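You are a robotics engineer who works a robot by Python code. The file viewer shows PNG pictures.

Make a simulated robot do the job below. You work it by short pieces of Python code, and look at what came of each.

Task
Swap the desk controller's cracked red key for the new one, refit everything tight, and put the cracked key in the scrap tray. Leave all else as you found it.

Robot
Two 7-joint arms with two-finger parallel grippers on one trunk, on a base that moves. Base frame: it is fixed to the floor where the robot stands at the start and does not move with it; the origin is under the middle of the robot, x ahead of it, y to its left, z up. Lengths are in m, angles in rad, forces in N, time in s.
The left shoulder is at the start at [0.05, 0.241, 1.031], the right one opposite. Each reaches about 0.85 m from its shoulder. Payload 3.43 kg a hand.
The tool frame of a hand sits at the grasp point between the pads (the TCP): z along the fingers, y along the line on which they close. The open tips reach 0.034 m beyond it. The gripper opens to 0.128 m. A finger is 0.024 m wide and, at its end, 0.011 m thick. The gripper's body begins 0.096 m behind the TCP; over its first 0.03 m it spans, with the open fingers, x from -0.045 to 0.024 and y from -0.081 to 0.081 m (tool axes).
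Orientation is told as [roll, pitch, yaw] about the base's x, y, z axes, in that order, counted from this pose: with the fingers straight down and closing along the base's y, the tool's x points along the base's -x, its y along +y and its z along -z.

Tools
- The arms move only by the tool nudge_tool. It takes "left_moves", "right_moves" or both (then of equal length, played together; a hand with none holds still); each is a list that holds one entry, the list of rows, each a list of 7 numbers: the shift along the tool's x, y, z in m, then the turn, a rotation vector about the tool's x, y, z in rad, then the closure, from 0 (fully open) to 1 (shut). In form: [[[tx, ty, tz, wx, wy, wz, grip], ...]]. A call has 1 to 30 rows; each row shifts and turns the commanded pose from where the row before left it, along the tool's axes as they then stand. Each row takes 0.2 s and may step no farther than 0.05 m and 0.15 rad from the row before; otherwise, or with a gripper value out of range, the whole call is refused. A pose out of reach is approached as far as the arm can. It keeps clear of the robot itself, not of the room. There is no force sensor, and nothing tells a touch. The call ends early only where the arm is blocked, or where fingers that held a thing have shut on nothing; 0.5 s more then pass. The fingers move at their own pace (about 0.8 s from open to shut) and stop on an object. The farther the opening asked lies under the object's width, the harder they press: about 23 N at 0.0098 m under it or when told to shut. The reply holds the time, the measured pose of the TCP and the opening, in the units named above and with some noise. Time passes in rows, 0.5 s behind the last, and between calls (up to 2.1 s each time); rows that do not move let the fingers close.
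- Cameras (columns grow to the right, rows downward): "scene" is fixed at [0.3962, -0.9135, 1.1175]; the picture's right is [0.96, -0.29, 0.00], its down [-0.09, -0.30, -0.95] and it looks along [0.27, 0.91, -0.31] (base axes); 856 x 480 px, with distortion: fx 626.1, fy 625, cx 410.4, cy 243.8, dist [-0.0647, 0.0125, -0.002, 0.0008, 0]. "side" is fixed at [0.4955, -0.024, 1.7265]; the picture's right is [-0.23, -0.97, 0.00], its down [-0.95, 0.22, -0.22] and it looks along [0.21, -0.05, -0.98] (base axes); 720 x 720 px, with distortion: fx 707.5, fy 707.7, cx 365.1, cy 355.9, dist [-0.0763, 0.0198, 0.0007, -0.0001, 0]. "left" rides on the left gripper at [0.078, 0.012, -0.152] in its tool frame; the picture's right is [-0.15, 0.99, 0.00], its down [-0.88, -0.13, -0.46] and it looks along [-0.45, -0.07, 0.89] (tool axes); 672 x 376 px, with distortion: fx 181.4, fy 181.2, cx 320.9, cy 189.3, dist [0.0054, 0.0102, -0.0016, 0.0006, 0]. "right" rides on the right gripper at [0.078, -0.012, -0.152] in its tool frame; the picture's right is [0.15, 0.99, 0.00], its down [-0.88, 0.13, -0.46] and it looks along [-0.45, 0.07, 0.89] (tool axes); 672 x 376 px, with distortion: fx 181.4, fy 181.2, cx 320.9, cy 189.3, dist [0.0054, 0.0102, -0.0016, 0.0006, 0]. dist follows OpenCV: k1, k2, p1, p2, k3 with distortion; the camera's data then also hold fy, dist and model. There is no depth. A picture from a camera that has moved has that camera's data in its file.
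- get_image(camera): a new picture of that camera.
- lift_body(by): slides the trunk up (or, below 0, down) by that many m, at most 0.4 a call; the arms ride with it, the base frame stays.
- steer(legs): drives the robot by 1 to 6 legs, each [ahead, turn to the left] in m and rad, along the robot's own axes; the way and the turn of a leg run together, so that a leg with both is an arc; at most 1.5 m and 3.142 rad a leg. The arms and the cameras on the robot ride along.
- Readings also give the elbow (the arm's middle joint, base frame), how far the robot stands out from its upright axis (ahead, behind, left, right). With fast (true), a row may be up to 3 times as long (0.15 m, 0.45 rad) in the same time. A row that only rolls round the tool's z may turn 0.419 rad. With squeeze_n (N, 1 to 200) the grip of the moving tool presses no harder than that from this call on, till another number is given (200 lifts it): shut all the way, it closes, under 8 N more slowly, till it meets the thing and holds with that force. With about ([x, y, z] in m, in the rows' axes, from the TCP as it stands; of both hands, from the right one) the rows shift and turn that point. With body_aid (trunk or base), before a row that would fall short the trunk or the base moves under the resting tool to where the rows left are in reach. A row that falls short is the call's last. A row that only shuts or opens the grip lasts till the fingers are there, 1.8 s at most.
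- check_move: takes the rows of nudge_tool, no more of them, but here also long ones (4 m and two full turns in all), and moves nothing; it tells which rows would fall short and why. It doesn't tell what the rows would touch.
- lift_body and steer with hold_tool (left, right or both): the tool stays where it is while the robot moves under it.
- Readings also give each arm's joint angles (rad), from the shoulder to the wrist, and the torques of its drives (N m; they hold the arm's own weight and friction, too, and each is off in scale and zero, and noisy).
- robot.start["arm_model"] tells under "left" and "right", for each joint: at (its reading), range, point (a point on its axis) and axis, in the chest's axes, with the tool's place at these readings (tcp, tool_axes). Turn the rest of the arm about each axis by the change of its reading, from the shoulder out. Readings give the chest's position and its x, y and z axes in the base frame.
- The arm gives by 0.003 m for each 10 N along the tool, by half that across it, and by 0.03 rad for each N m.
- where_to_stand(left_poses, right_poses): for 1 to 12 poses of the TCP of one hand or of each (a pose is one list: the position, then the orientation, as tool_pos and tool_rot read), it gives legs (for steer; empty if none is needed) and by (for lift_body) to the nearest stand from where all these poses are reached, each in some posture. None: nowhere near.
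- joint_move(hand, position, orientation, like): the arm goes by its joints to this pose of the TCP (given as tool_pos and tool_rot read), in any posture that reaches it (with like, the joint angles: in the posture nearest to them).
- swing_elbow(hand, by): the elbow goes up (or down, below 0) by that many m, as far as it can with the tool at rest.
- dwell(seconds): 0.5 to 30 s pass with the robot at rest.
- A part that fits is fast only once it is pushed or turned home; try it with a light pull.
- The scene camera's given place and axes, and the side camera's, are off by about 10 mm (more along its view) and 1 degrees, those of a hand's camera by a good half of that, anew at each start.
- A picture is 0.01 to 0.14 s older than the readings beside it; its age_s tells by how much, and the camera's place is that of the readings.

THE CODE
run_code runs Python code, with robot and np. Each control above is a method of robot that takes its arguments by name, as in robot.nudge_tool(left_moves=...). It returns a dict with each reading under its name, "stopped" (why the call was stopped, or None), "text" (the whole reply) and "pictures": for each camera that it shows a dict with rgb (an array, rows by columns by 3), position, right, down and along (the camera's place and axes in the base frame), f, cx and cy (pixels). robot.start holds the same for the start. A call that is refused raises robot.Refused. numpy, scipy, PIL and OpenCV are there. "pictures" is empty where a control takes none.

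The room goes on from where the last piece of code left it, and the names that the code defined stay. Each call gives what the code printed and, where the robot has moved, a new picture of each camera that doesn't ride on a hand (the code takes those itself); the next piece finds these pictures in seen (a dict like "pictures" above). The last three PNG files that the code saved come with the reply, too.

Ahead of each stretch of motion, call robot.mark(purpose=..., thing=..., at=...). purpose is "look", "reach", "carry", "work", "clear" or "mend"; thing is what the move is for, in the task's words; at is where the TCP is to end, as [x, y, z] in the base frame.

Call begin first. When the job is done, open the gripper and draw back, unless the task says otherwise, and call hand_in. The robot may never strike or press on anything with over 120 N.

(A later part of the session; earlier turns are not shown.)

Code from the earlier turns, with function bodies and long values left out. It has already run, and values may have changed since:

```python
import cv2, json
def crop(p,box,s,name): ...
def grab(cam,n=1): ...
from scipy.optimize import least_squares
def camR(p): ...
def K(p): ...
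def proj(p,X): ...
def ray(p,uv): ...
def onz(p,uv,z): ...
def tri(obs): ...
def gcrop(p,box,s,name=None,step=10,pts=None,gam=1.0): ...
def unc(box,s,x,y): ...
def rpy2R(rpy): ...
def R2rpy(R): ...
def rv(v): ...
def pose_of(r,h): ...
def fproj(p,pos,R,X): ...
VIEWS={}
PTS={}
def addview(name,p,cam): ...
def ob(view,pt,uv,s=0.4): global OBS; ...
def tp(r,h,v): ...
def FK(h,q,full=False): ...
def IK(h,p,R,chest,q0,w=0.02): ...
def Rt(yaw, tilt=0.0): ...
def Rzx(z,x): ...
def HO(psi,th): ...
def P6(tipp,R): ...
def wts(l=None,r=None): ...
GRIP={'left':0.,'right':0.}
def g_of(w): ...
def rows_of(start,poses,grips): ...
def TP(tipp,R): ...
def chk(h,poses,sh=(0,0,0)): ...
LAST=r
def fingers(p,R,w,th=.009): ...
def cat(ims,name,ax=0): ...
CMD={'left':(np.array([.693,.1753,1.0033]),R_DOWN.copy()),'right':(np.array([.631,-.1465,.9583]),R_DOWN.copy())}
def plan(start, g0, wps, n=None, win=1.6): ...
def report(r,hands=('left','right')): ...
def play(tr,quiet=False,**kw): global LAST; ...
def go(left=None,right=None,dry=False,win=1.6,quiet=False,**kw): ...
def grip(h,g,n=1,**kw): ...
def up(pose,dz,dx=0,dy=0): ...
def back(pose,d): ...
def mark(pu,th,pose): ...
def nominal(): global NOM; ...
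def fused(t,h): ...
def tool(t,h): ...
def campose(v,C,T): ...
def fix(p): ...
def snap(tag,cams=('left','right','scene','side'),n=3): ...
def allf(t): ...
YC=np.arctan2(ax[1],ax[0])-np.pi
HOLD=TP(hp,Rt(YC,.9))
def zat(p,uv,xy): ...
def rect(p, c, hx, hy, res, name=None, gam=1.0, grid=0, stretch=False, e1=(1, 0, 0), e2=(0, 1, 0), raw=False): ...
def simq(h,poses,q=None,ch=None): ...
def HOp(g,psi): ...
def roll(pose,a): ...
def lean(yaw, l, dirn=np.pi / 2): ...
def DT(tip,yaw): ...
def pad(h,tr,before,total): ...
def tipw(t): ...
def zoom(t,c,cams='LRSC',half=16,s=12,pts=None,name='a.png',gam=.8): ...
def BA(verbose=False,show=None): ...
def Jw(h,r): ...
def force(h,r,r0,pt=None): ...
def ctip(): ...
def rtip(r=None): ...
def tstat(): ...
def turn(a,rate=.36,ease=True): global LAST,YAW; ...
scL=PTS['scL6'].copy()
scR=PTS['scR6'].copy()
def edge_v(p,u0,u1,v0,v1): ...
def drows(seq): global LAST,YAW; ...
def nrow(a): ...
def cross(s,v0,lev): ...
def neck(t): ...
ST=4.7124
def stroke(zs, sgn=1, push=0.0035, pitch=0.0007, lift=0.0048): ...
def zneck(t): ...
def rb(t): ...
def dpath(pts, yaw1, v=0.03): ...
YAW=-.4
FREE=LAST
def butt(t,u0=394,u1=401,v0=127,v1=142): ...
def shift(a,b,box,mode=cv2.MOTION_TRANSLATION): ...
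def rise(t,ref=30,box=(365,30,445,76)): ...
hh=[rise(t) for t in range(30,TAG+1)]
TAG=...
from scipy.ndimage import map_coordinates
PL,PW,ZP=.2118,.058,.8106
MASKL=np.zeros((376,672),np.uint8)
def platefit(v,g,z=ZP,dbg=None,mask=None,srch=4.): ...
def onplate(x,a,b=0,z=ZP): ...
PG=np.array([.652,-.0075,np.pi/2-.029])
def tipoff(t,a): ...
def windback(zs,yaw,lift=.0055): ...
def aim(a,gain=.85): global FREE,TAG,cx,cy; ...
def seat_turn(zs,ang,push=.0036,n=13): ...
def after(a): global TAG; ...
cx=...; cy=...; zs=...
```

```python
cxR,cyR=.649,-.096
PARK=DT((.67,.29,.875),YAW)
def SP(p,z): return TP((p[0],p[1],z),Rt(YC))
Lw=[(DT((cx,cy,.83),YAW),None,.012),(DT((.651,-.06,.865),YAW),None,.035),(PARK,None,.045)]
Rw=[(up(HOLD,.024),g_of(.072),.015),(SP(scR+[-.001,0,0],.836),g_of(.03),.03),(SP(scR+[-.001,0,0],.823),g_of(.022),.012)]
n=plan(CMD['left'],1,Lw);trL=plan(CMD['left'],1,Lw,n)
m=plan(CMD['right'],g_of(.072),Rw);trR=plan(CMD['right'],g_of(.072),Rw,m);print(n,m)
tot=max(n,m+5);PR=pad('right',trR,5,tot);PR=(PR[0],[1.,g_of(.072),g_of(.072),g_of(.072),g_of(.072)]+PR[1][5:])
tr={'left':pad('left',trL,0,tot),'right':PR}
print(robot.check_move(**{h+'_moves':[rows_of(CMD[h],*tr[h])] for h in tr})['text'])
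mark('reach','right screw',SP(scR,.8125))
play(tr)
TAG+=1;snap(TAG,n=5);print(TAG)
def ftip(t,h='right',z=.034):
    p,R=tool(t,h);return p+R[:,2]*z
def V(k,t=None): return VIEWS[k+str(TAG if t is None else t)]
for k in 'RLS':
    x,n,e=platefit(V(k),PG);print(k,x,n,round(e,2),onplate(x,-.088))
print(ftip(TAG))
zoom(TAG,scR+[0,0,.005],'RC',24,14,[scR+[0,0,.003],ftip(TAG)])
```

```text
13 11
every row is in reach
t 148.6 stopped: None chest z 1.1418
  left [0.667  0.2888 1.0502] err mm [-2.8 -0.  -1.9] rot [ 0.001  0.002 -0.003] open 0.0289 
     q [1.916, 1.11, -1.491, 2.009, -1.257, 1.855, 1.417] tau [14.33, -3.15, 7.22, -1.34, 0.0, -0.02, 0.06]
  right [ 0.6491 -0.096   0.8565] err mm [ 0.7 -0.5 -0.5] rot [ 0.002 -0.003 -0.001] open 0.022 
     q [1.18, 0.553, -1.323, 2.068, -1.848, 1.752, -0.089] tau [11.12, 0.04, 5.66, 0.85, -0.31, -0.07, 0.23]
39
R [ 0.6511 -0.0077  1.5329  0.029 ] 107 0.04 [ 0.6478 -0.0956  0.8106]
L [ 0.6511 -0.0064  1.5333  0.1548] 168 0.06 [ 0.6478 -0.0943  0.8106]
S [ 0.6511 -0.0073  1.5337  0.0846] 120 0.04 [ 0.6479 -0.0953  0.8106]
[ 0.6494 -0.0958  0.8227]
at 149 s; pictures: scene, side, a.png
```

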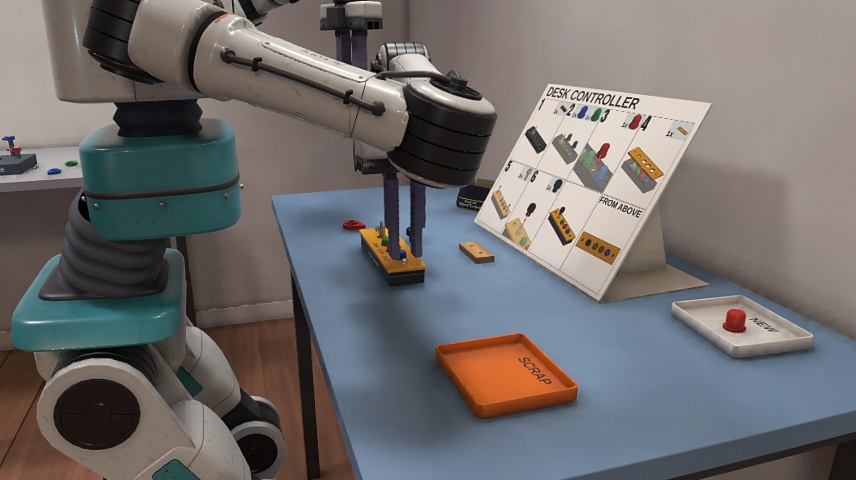

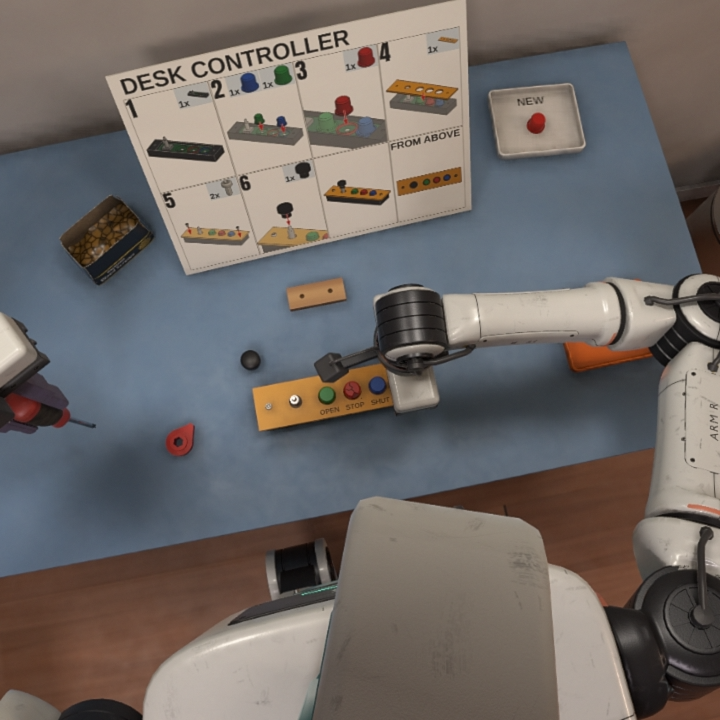

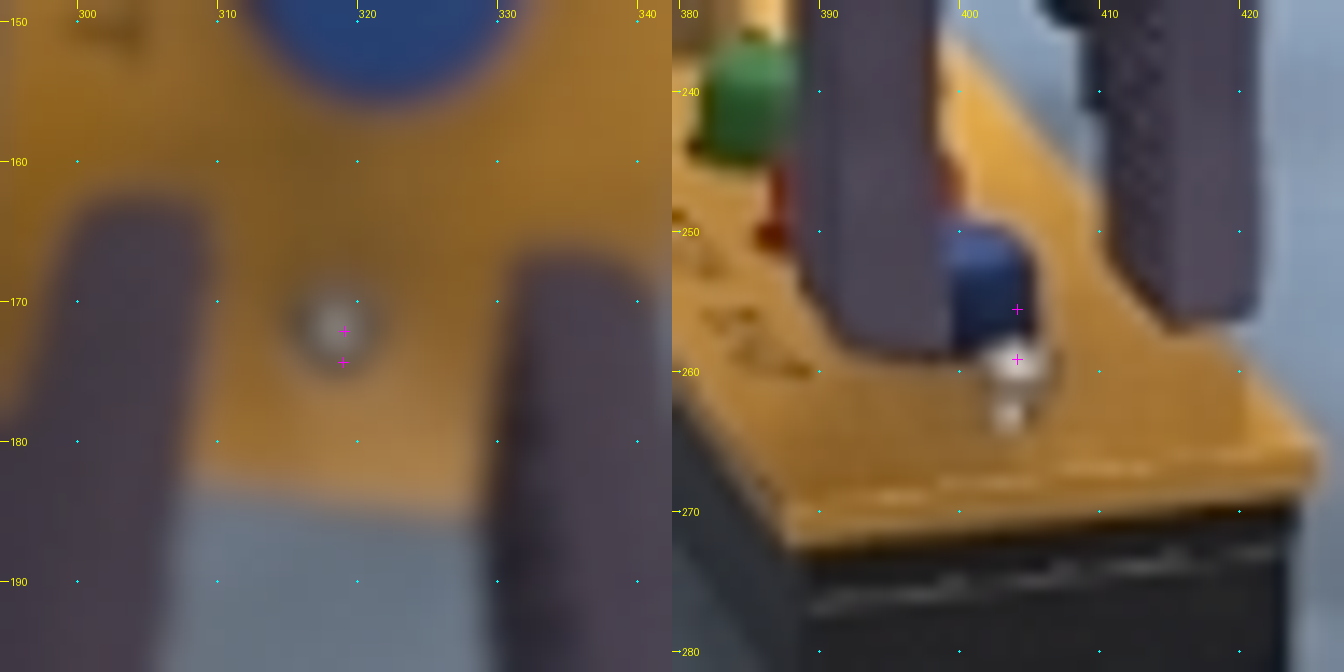

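```python
def blob(v,c,r=7,ch='B/R'):
    f=fix(v);u=proj(f,c)[0]
    a=v['rgb'].astype(float)
    for it in range(3):
        i=u.round().astype(int);w=a[i[1]-r:i[1]+r+1,i[0]-r:i[0]+r+1]
        s={'B/R':w[...,2]/(w[...,0]+1),'dark':-w[...,0]}[ch]
        yy,xx=np.mgrid[-r:r+1,-r:r+1];d=np.hypot(xx-(u-i)[0],yy-(u-i)[1]);bg=np.median(s[(d>r-1.5)&(d<=r)]);m=np.clip((s-bg)/(s[d<r-1].max()-bg)-.3,0,.4)*(d<r-.5)
        u=i+np.array([(m*xx).sum(),(m*yy).sum()])/m.sum()
    return onz(f,u,c[2]),u
s_,u=blob(V('R'),(.6488,-.0955,.816));print(s_,u)
def rmove(target,cur,v=.004,g=None,**kw):
    P_=(CMD['right'][0]+np.array(target)-np.array(cur),CMD['right'][1]);return go(None,[(P_,g,v)],win=1,**kw)
rmove([s_[0],s_[1],.8128],ftip(TAG),g=g_of(.018))
grip('right',1.,squeeze_n=10)
TAG+=1;snap(TAG,('right','scene'),4);print(TAG,ftip(TAG))
im1=zoom(TAG,scR+[0,0,.008],'RC',22,14,None,None)
if .005<LAST['right_opening']<.0095:
    mark('carry','right screw',up(CMD['right'],.012))
    go(None,[(up(CMD['right'],.012),None,.004)],win=1)
    TAG+=1;snap(TAG,('right','scene'),6);print(TAG,ftip(TAG))
cat([im1,zoom(TAG,scR+[0,0,.008],'RC',22,14,None,None)],'a.png',1)
```

```text
[ 0.6488 -0.0958  0.816 ] [318.5332 172.021 ]
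t 149.9 stopped: None chest z 1.1418
  right [ 0.65   -0.0958  0.8463] err mm [ 2.2 -0.4 -0.8] rot [ 0.002 -0.001 -0.001] open 0.019 
     q [1.164, 0.555, -1.339, 2.061, -1.873, 1.735, -0.098] tau [11.38, -0.78, 5.74, 1.05, -0.28, 0.08, 0.28]
t 151.2 stopped: None chest z 1.1418
  right [ 0.6499 -0.0957  0.8462] err mm [ 2.1 -0.3 -0.9] rot [ 0.002 -0.001 -0.001] open 0.0082 
     q [1.164, 0.555, -1.339, 2.061, -1.873, 1.735, -0.098] tau [11.6, -0.73, 5.5, 0.69, -0.3, 0.02, 0.25]
40 [ 0.6494 -0.0961  0.8129]
t 152.5 stopped: None chest z 1.1418
  right [ 0.6484 -0.0955  0.8587] err mm [ 0.6 -0.1 -0.4] rot [ 0.002 -0.001 -0.001] open 0.0081 
     q [1.185, 0.552, -1.319, 2.07, -1.841, 1.756, -0.087] tau [11.42, -0.93, 5.38, 0.64, -0.3, 0.01, 0.29]
41 [ 0.6488 -0.0955  0.8253]
at 152 s; pictures: scene, side, a.png
```

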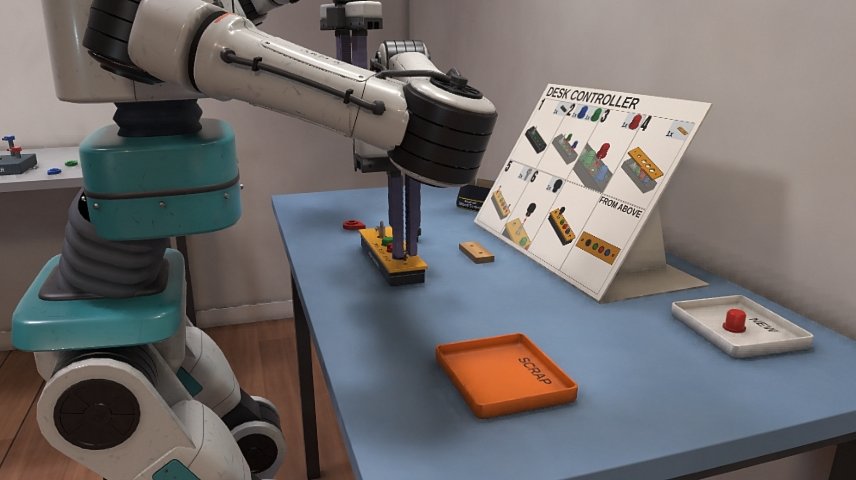

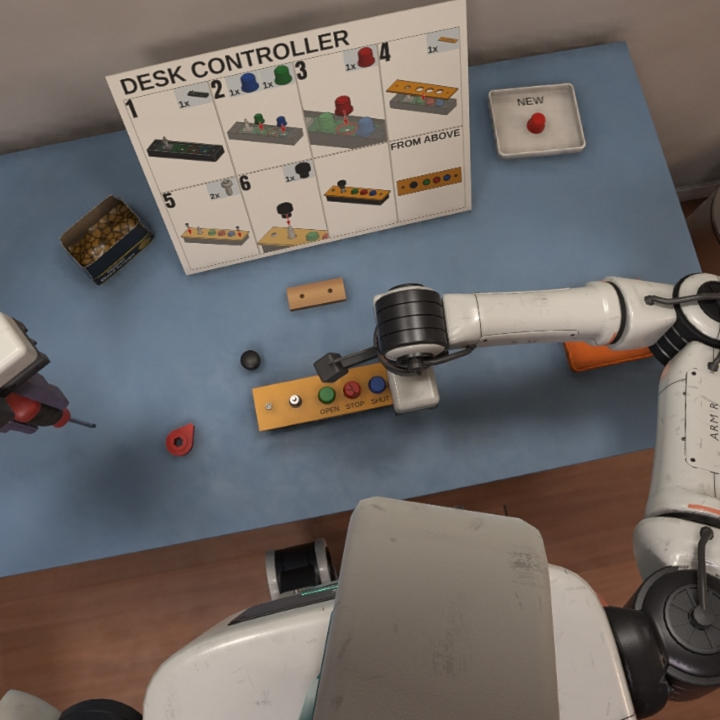

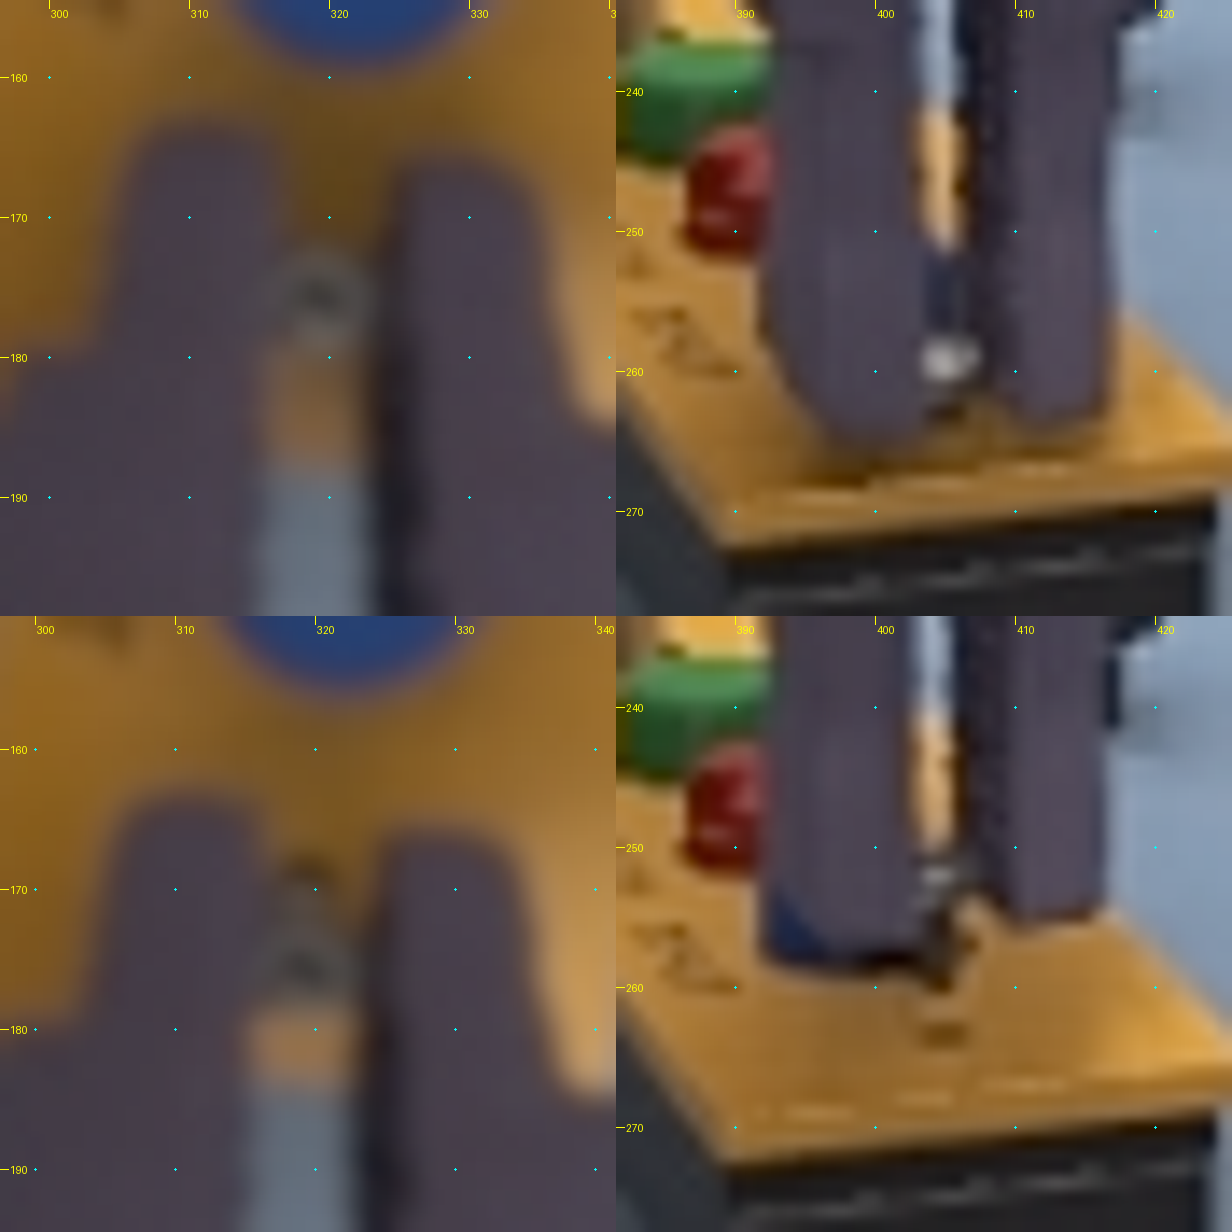

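```python
def intool(v,uv,z):
    t=v['name'][1:];p,R=tool(t,v['cam']);o,d=ray(fix(v),uv);o=R.T@(o-p);d=R.T@d;return o+d*(z-o[2])/d[2]
SH=intool(R41,(319.2,175.6),.031);print(SH)
print('screw tip z',zat(fix(C41),(404.6,260.2),ftip(41)))
STIP=np.array([SH[0],0,.0438])
def stip(t=None):
    p,R=tool(TAG if t is None else t,'right');return p+R@STIP
def SS(p,z): return (np.array([p[0],p[1],z])-Rt(YC)@STIP,Rt(YC))
hR,hL=PTS['hR'],PTS['hL']
mark('carry','right screw',SS(hR,.784))
go(None,[(up(CMD['right'],.014,.01),None,.02),(SS(hR+[-.012,-.003,0],.815),None,.04),(SS(hR+[-.001,0,0],.805),None,.02),(SS(hR+[-.001,0,0],.7965),None,.006)])
TAG+=1;snap(TAG,('right','scene','left'),6);print(TAG,stip(),hR)
h2,u=blob(V('R'),hL,6,'dark');print(h2,hL)
zoom(TAG,hR+[0,0,.005],'RC',22,16,[hR,stip()])
gcrop(V('R'),(270,100,380,210),9,'b.png',10,[u])
```

```text
[-0.0001  0.0002  0.031 ]
screw tip z [ 0.6499 -0.0958  0.8155]
t 154.7 stopped: None chest z 1.1418
  right [ 0.7994 -0.0327  0.8395] err mm [ 1.2  0.1 -0.8] rot [0.003 0.001 0.002] open 0.0081 
     q [1.285, 0.206, -1.351, 1.304, -1.881, 1.642, -0.483] tau [15.0, -1.04, 5.67, 1.14, -0.33, -0.07, 0.3]
42 [ 0.7999 -0.0335  0.7959] [ 0.7992 -0.0329  0.7905]
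[0.801  0.0067 0.7905] [0.8006 0.0072 0.7905]
at 155 s; pictures: scene, side, a.png, b.png
```

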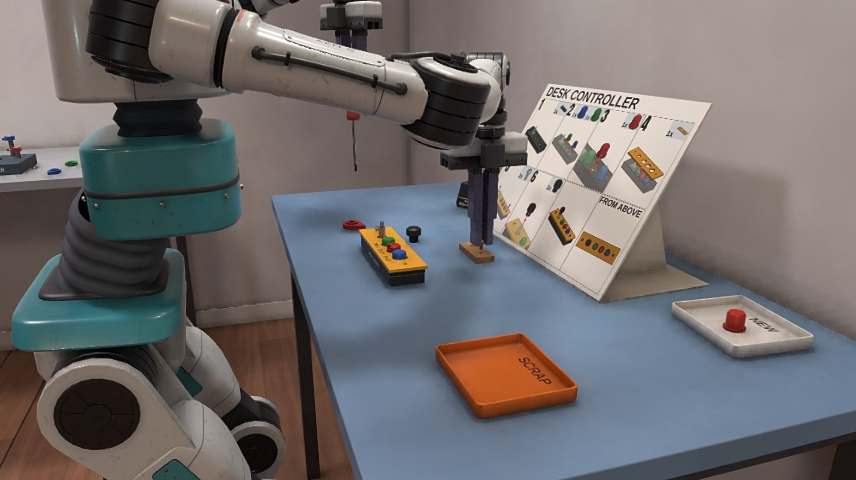

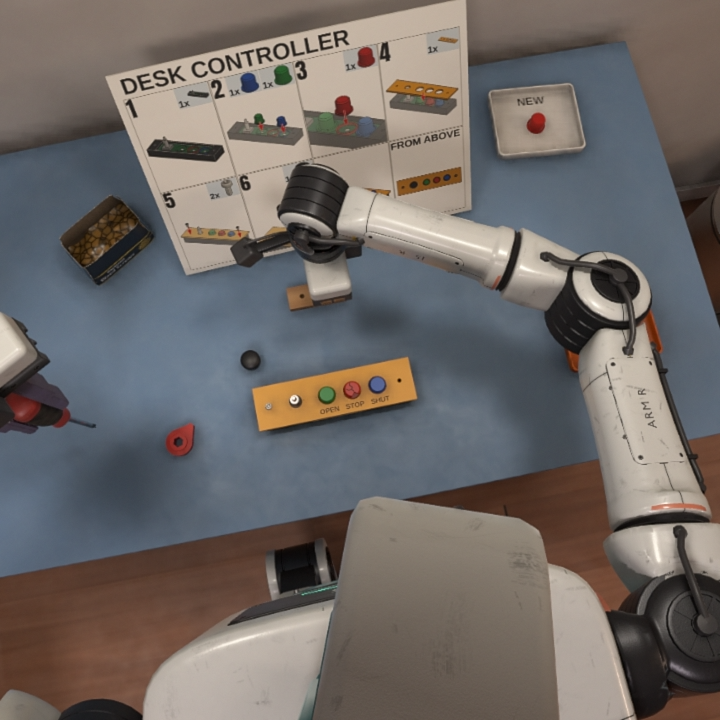

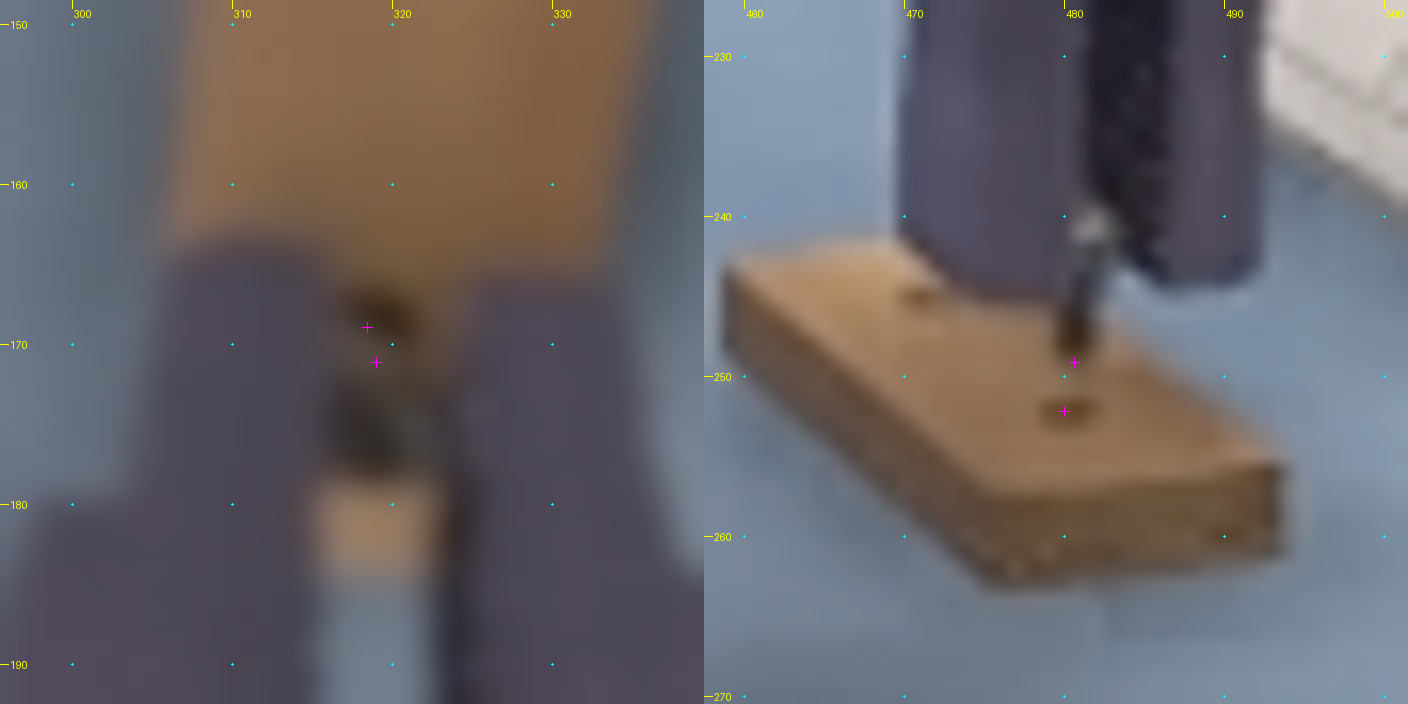

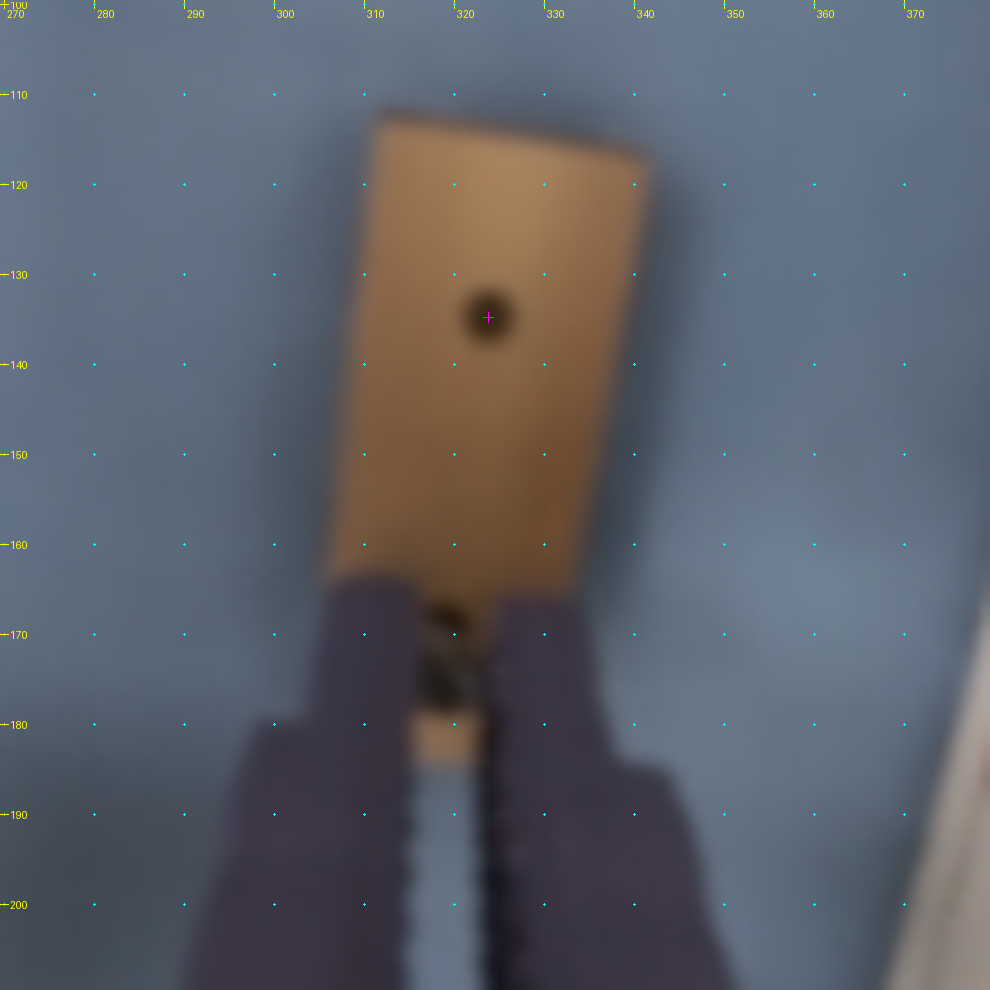

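```python
FR=LAST
go(None,[(up(CMD['right'],-.011,-.0002),None,.003)],win=1)
TAG+=1;snap(TAG,('right','scene'),4);print(TAG,stip(),force('right',LAST,FR,[0,0,.04]))
zoom(TAG,hR+[0,0,.005],'RC',22,16,None)
```

```text
t 155.9 stopped: None chest z 1.1418
  right [ 0.7998 -0.0334  0.8295] err mm [ 1.8 -0.6  0.2] rot [ 0.004 -0.    -0.001] open 0.0081 
     q [1.269, 0.202, -1.363, 1.295, -1.894, 1.623, -0.485] tau [15.05, -0.98, 5.66, 1.13, -0.32, -0.02, 0.28]
43 [ 0.7989 -0.0329  0.7857] [ 0.1185  0.1482 -0.137 ]
at 156 s; pictures: scene, side, a.png
```

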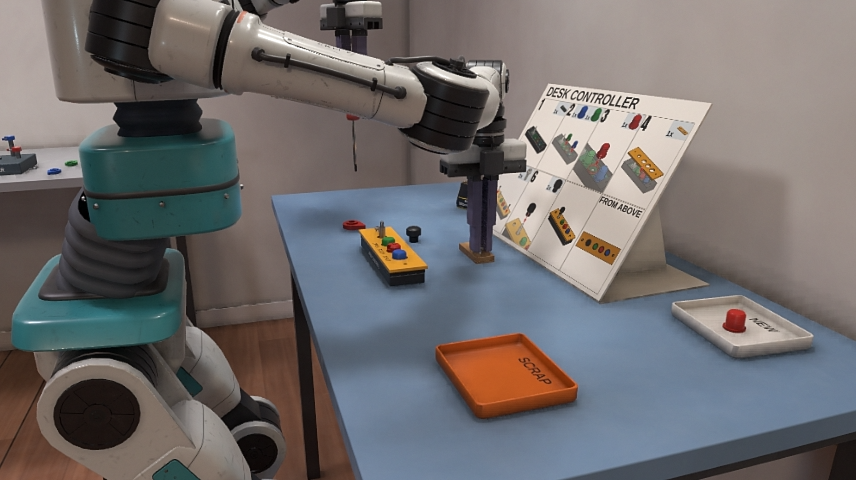

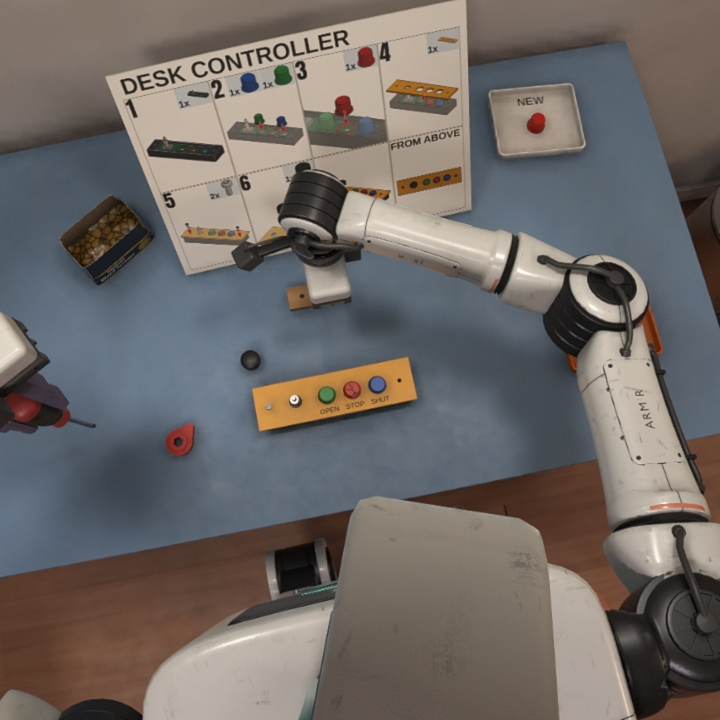

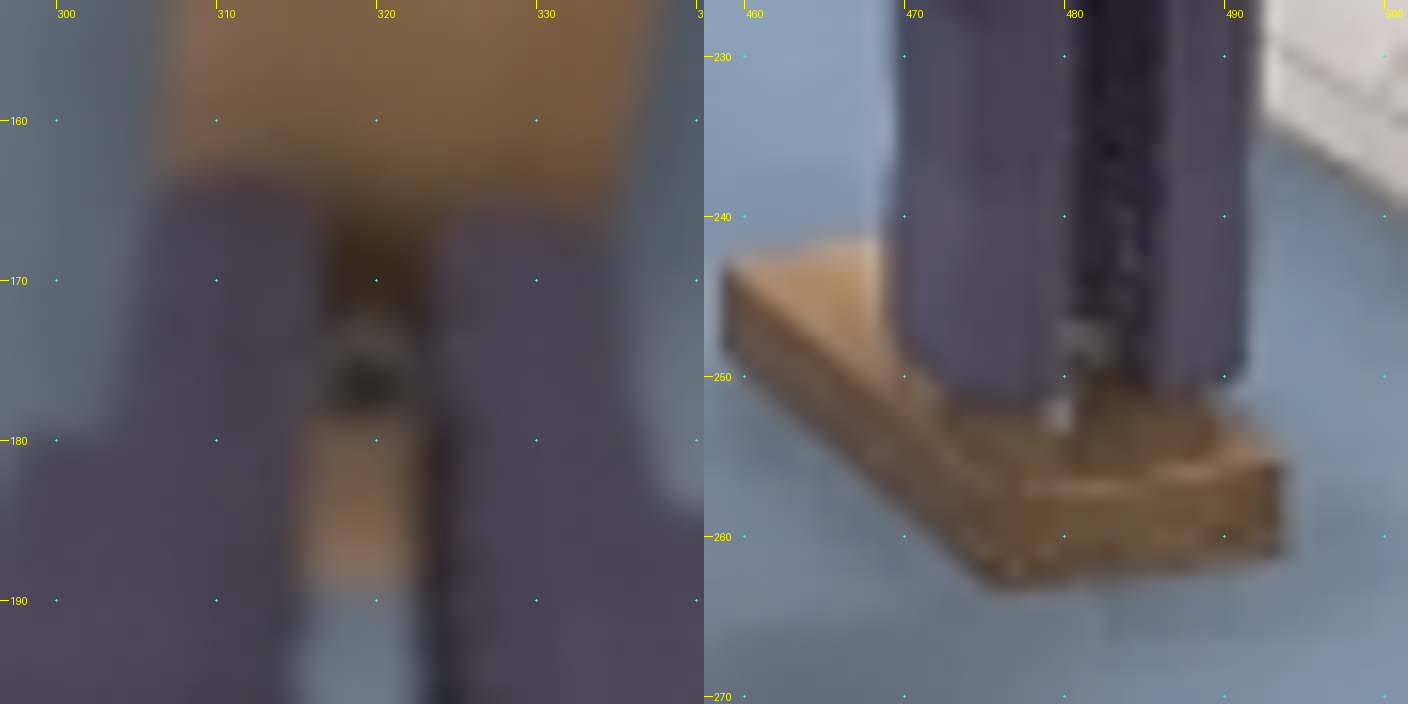

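```python
def then(h,*parts):
    # join stretches (each: list of waypoints, or ('grip',g,rows)) into one trajectory
    P_=[];G=[];cur=CMD[h];g=GRIP[h]
    for p in parts:
        if isinstance(p,tuple) and p[0]=='grip': g=p[1];P_+=[cur]*p[2];G+=[g]*p[2]
        else:
            w=1 if len(p)==1 else 1.6
            n=plan(cur,g,p,None,w);a,b=plan(cur,g,p,n,w);P_+=a;G+=b;cur=a[-1];g=b[-1]
    return {h:(P_,G)}
P0=up(CMD['right'],-.0016)
play(then('right',[(P0,None,.002)],('grip',g_of(.02),2)))
mark('reach','left screw',SP(scL,.8128))
go(None,[(up(P0,.025),None,.015),(SP((.70,.074),.848),None,.04),(SP(scL+[-.001,0,0],.838),None,.025),(SP(scL+[-.001,0,0],.823),g_of(.022),.01)])
TAG+=1;snap(TAG,n=5);print(TAG,ftip(TAG))
s_,u=blob(V('R'),(scL[0],scL[1],.816));print(s_,u)
zoom(TAG,scL+[0,0,.005],'RC',22,16,[s_,ftip(TAG)])
zoom(TAG,hR+[0,0,.003],'RCL',16,16,[hR],'b.png')
```

```text
t 157.2 stopped: None chest z 1.1418
  right [ 0.7983 -0.0321  0.8284] err mm [0.3 0.7 0.7] rot [ 0.004 -0.    -0.001] open 0.0202 
     q [1.267, 0.202, -1.363, 1.293, -1.894, 1.621, -0.485] tau [15.44, -1.55, 5.67, 0.87, -0.28, -0.01, 0.25]
t 159.7 stopped: None chest z 1.1416
  right [0.6546 0.0798 0.8589] err mm [ 1.1 -0.7  1.9] rot [ 0.004 -0.    -0.001] open 0.0202 
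     q [1.299, -0.007, -1.449, 1.609, -1.841, 1.698, 0.045] tau [12.34, -1.65, 6.17, 0.42, -0.28, -0.05, 0.22]
44 [0.655  0.0794 0.8252]
[0.6557 0.0785 0.816 ] [319.5827 172.0754]
at 160 s; pictures: scene, side, a.png, b.png
```

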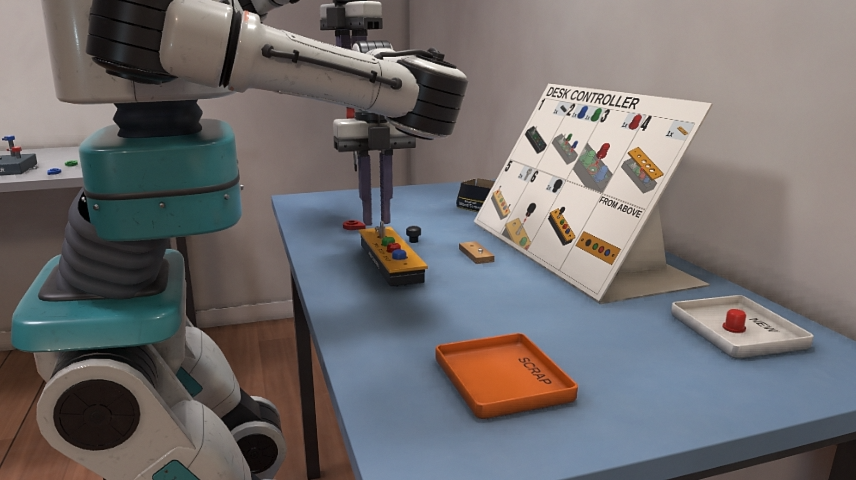

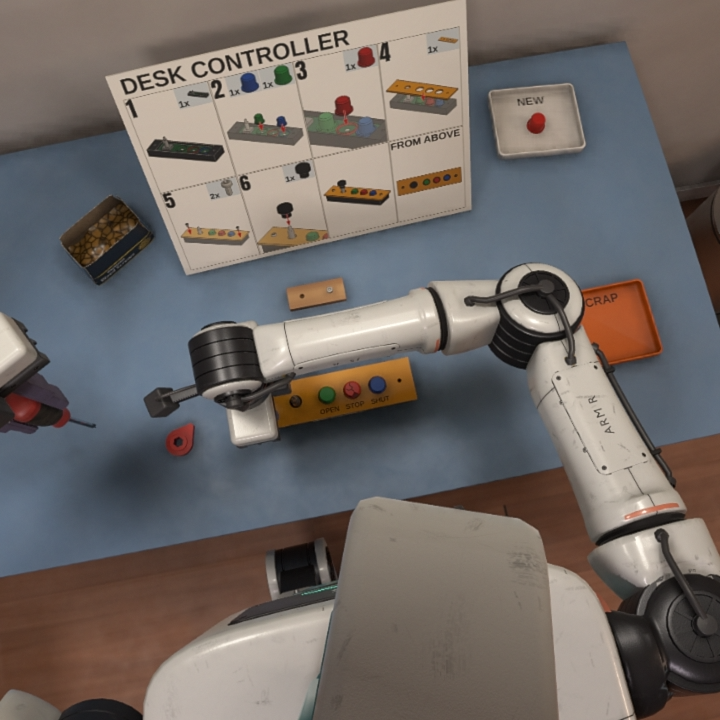

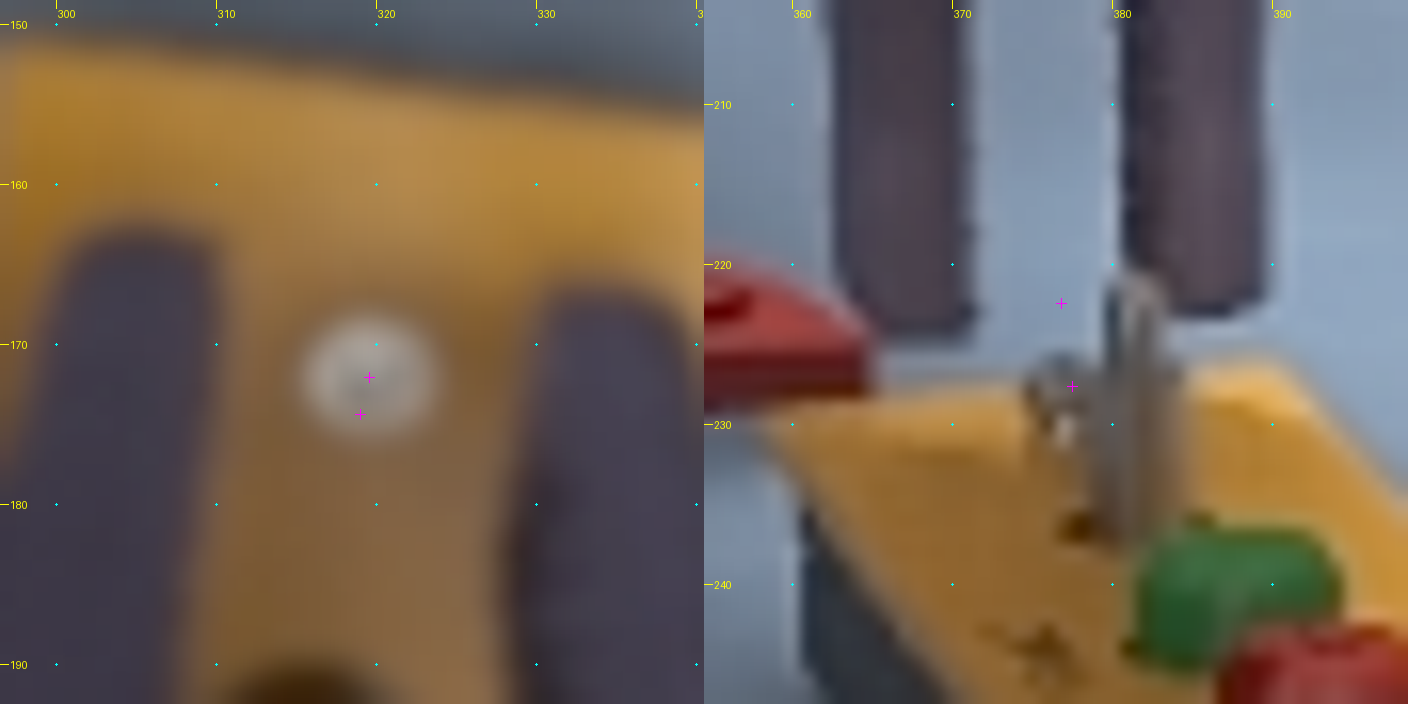

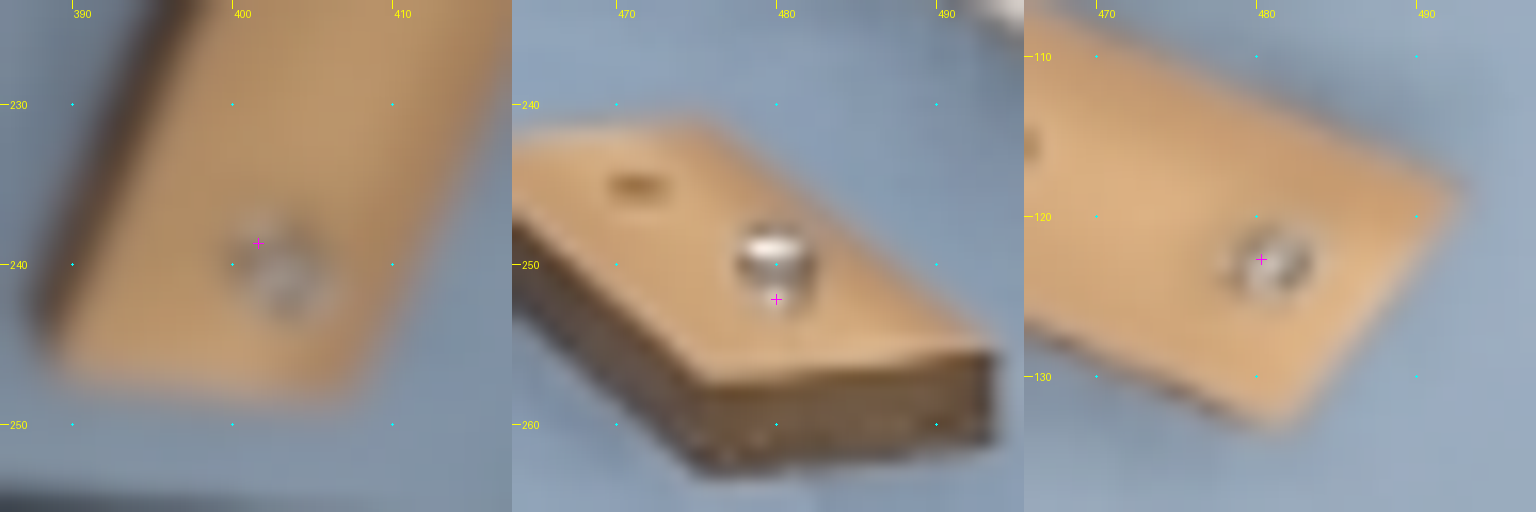

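```python
rmove([s_[0]-.0002,s_[1],.8135],ftip(TAG))
TAG+=1;snap(TAG,('right',),3);s_,u=blob(V('R'),(scL[0],scL[1],.816));e=s_-ftip(TAG);print(ftip(TAG),e)
if abs(e[0])>.0008 or abs(ftip(TAG)[2]-.8128)>.001:
    rmove([s_[0],s_[1],.8128],ftip(TAG),.002)
grip('right',1.,squeeze_n=10)
TAG+=1;snap(TAG,('right','scene'),4);print(TAG,ftip(TAG))
im1=zoom(TAG,scL+[0,0,.008],'RC',22,14,None,None)
if .005<LAST['right_opening']<.0095:
    mark('carry','left screw',up(CMD['right'],.012))
    go(None,[(up(CMD['right'],.012),None,.004)],win=1)
    TAG+=1;snap(TAG,('right','scene'),6);print(TAG,ftip(TAG))
cat([im1,zoom(TAG,scL+[0,0,.008],'RC',22,14,None,None)],'a.png',1)
```

```text
t 160.8 stopped: None chest z 1.1416
  right [0.6549 0.0785 0.8459] err mm [ 0.9 -1.1  0.6] rot [ 0.002 -0.    -0.001] open 0.0202 
     q [1.281, 0.0, -1.468, 1.604, -1.859, 1.677, 0.037] tau [12.24, -1.94, 5.75, 0.98, -0.35, -0.07, 0.21]
[0.655  0.0782 0.8122] [-0.0003  0.001   0.0038]
t 162.0 stopped: None chest z 1.1416
  right [0.6549 0.0783 0.8456] err mm [ 0.9 -1.3  0.3] rot [ 0.002 -0.    -0.001] open 0.008 
     q [1.281, 0.0, -1.468, 1.604, -1.859, 1.677, 0.035] tau [12.58, -2.39, 6.16, 0.59, -0.28, 0.01, 0.25]
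46 [0.655  0.078  0.8119]
t 163.1 stopped: None chest z 1.1416
  right [0.6563 0.0798 0.857 ] err mm [ 2.3  0.2 -0.3] rot [ 0.004 -0.    -0.001] open 0.008 
     q [1.299, -0.005, -1.45, 1.602, -1.841, 1.693, 0.037] tau [13.12, -1.86, 6.26, 0.35, -0.21, 0.07, 0.22]
47 [0.6562 0.0792 0.8236]
at 163 s; pictures: scene, side, a.png
```

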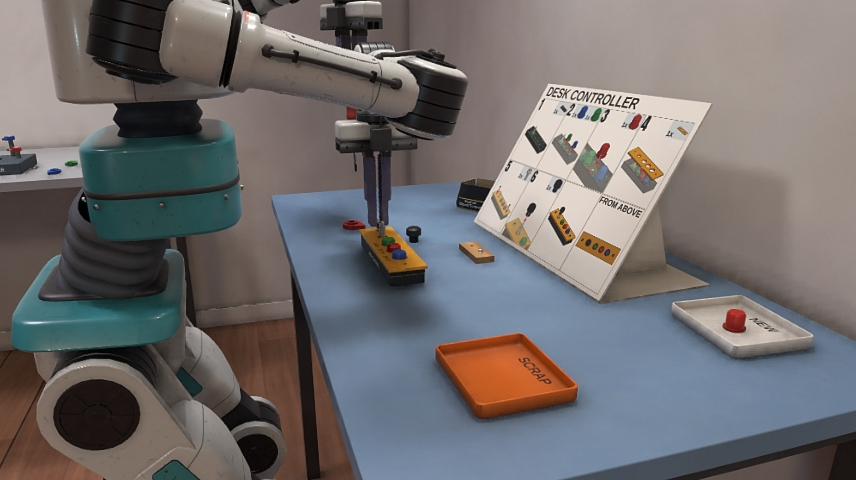

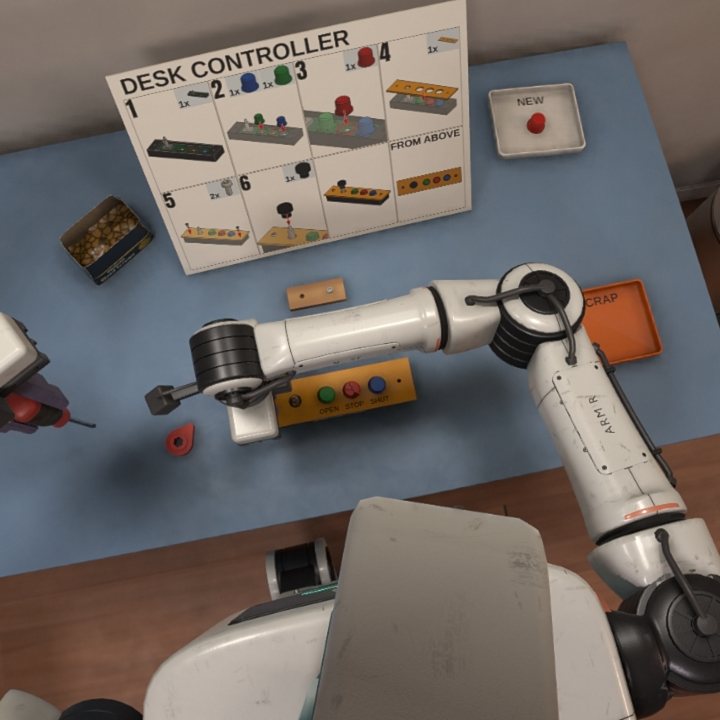

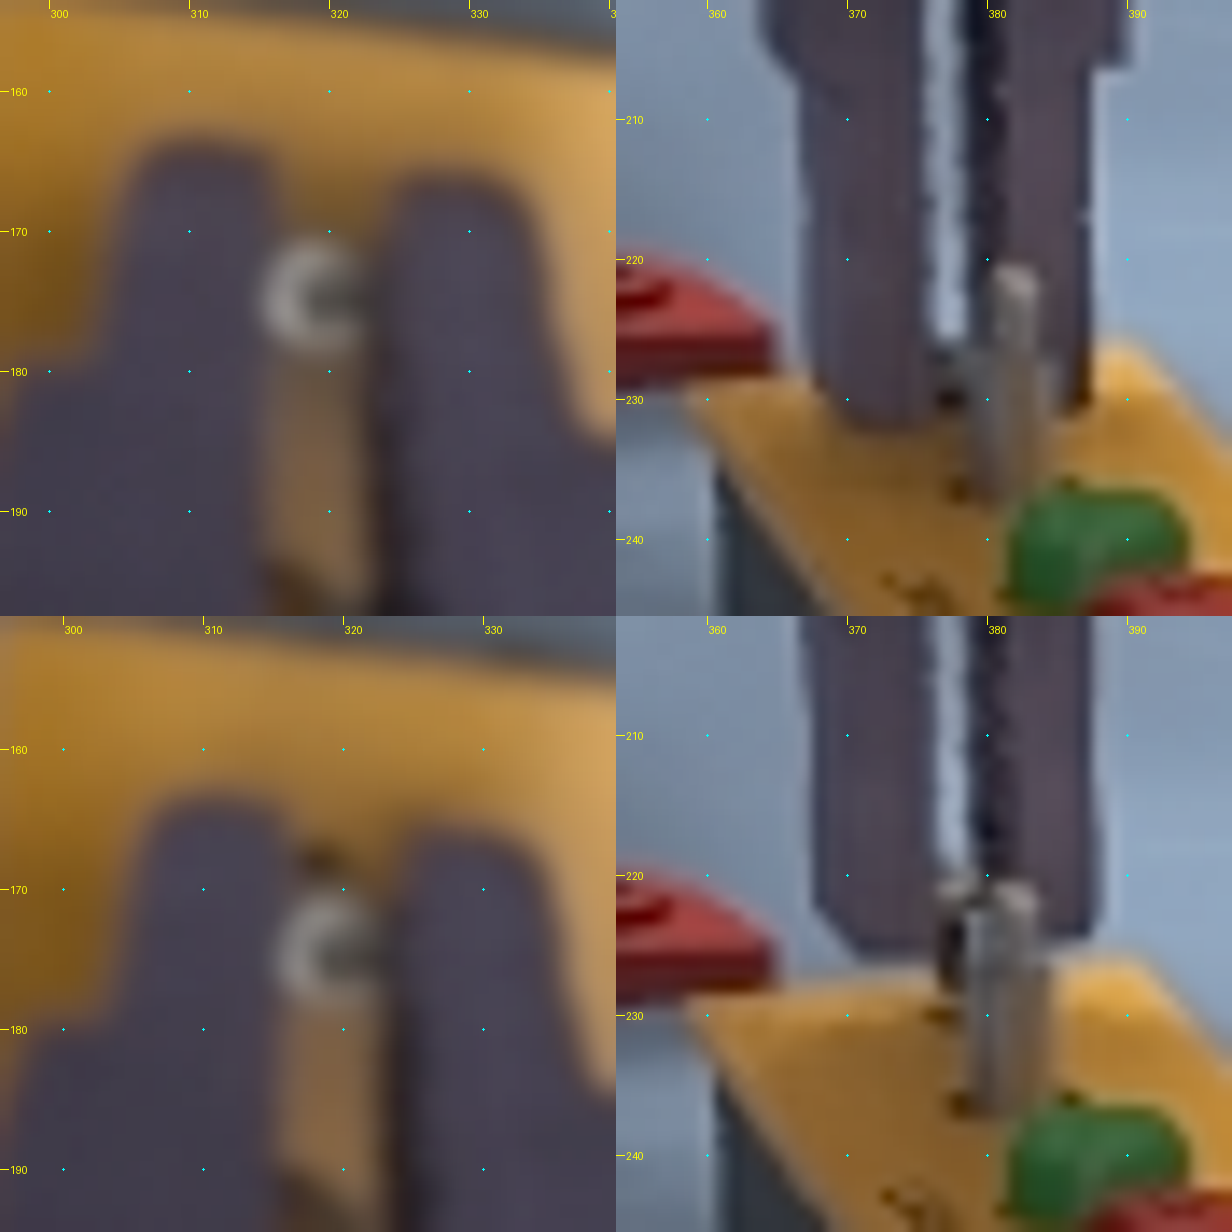

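```python
SH=intool(V('R'),(319.1,174.6),.0301);print(SH)
STIP=np.array([SH[0],0,.0429])
mark('carry','left screw',SS(hL,.784))
go(None,[(up(CMD['right'],.014,.012),None,.02),(SS((.74,.05),.826),None,.04),(SS(hL+[-.001,0,0],.807),None,.03),(SS(hL+[-.001,0,0],.796),None,.006)])
TAG+=1;snap(TAG,('right','scene'),6);print(TAG,stip(),hL)
zoom(TAG,hL+[0,0,.005],'RC',24,16,[hL,stip()])
BC=np.array([onz(fix(R42),unc((270,100),9,*xy),.7905) for xy in((373,121),(653,162))])+(hL-h2)*[1,1,0]
gcrop(V('R'),(285,130,355,200),14,'b.png',10,proj(fix(V('R')),np.vstack([BC,[hL]])))
```

```text
[ 0.0014 -0.0001  0.0301]
t 165.7 stopped: None chest z 1.1416
  right [0.7998 0.0053 0.8406] err mm [ 0.3 -0.4  1.7] rot [ 0.002 -0.    -0.001] open 0.008 
     q [1.342, 0.098, -1.435, 1.201, -1.822, 1.59, -0.454] tau [16.03, -1.08, 5.83, 0.65, -0.23, 0.05, 0.27]
48 [0.7997 0.0064 0.7978] [0.8006 0.0072 0.7905]
at 166 s; pictures: scene, side, a.png, b.png
```

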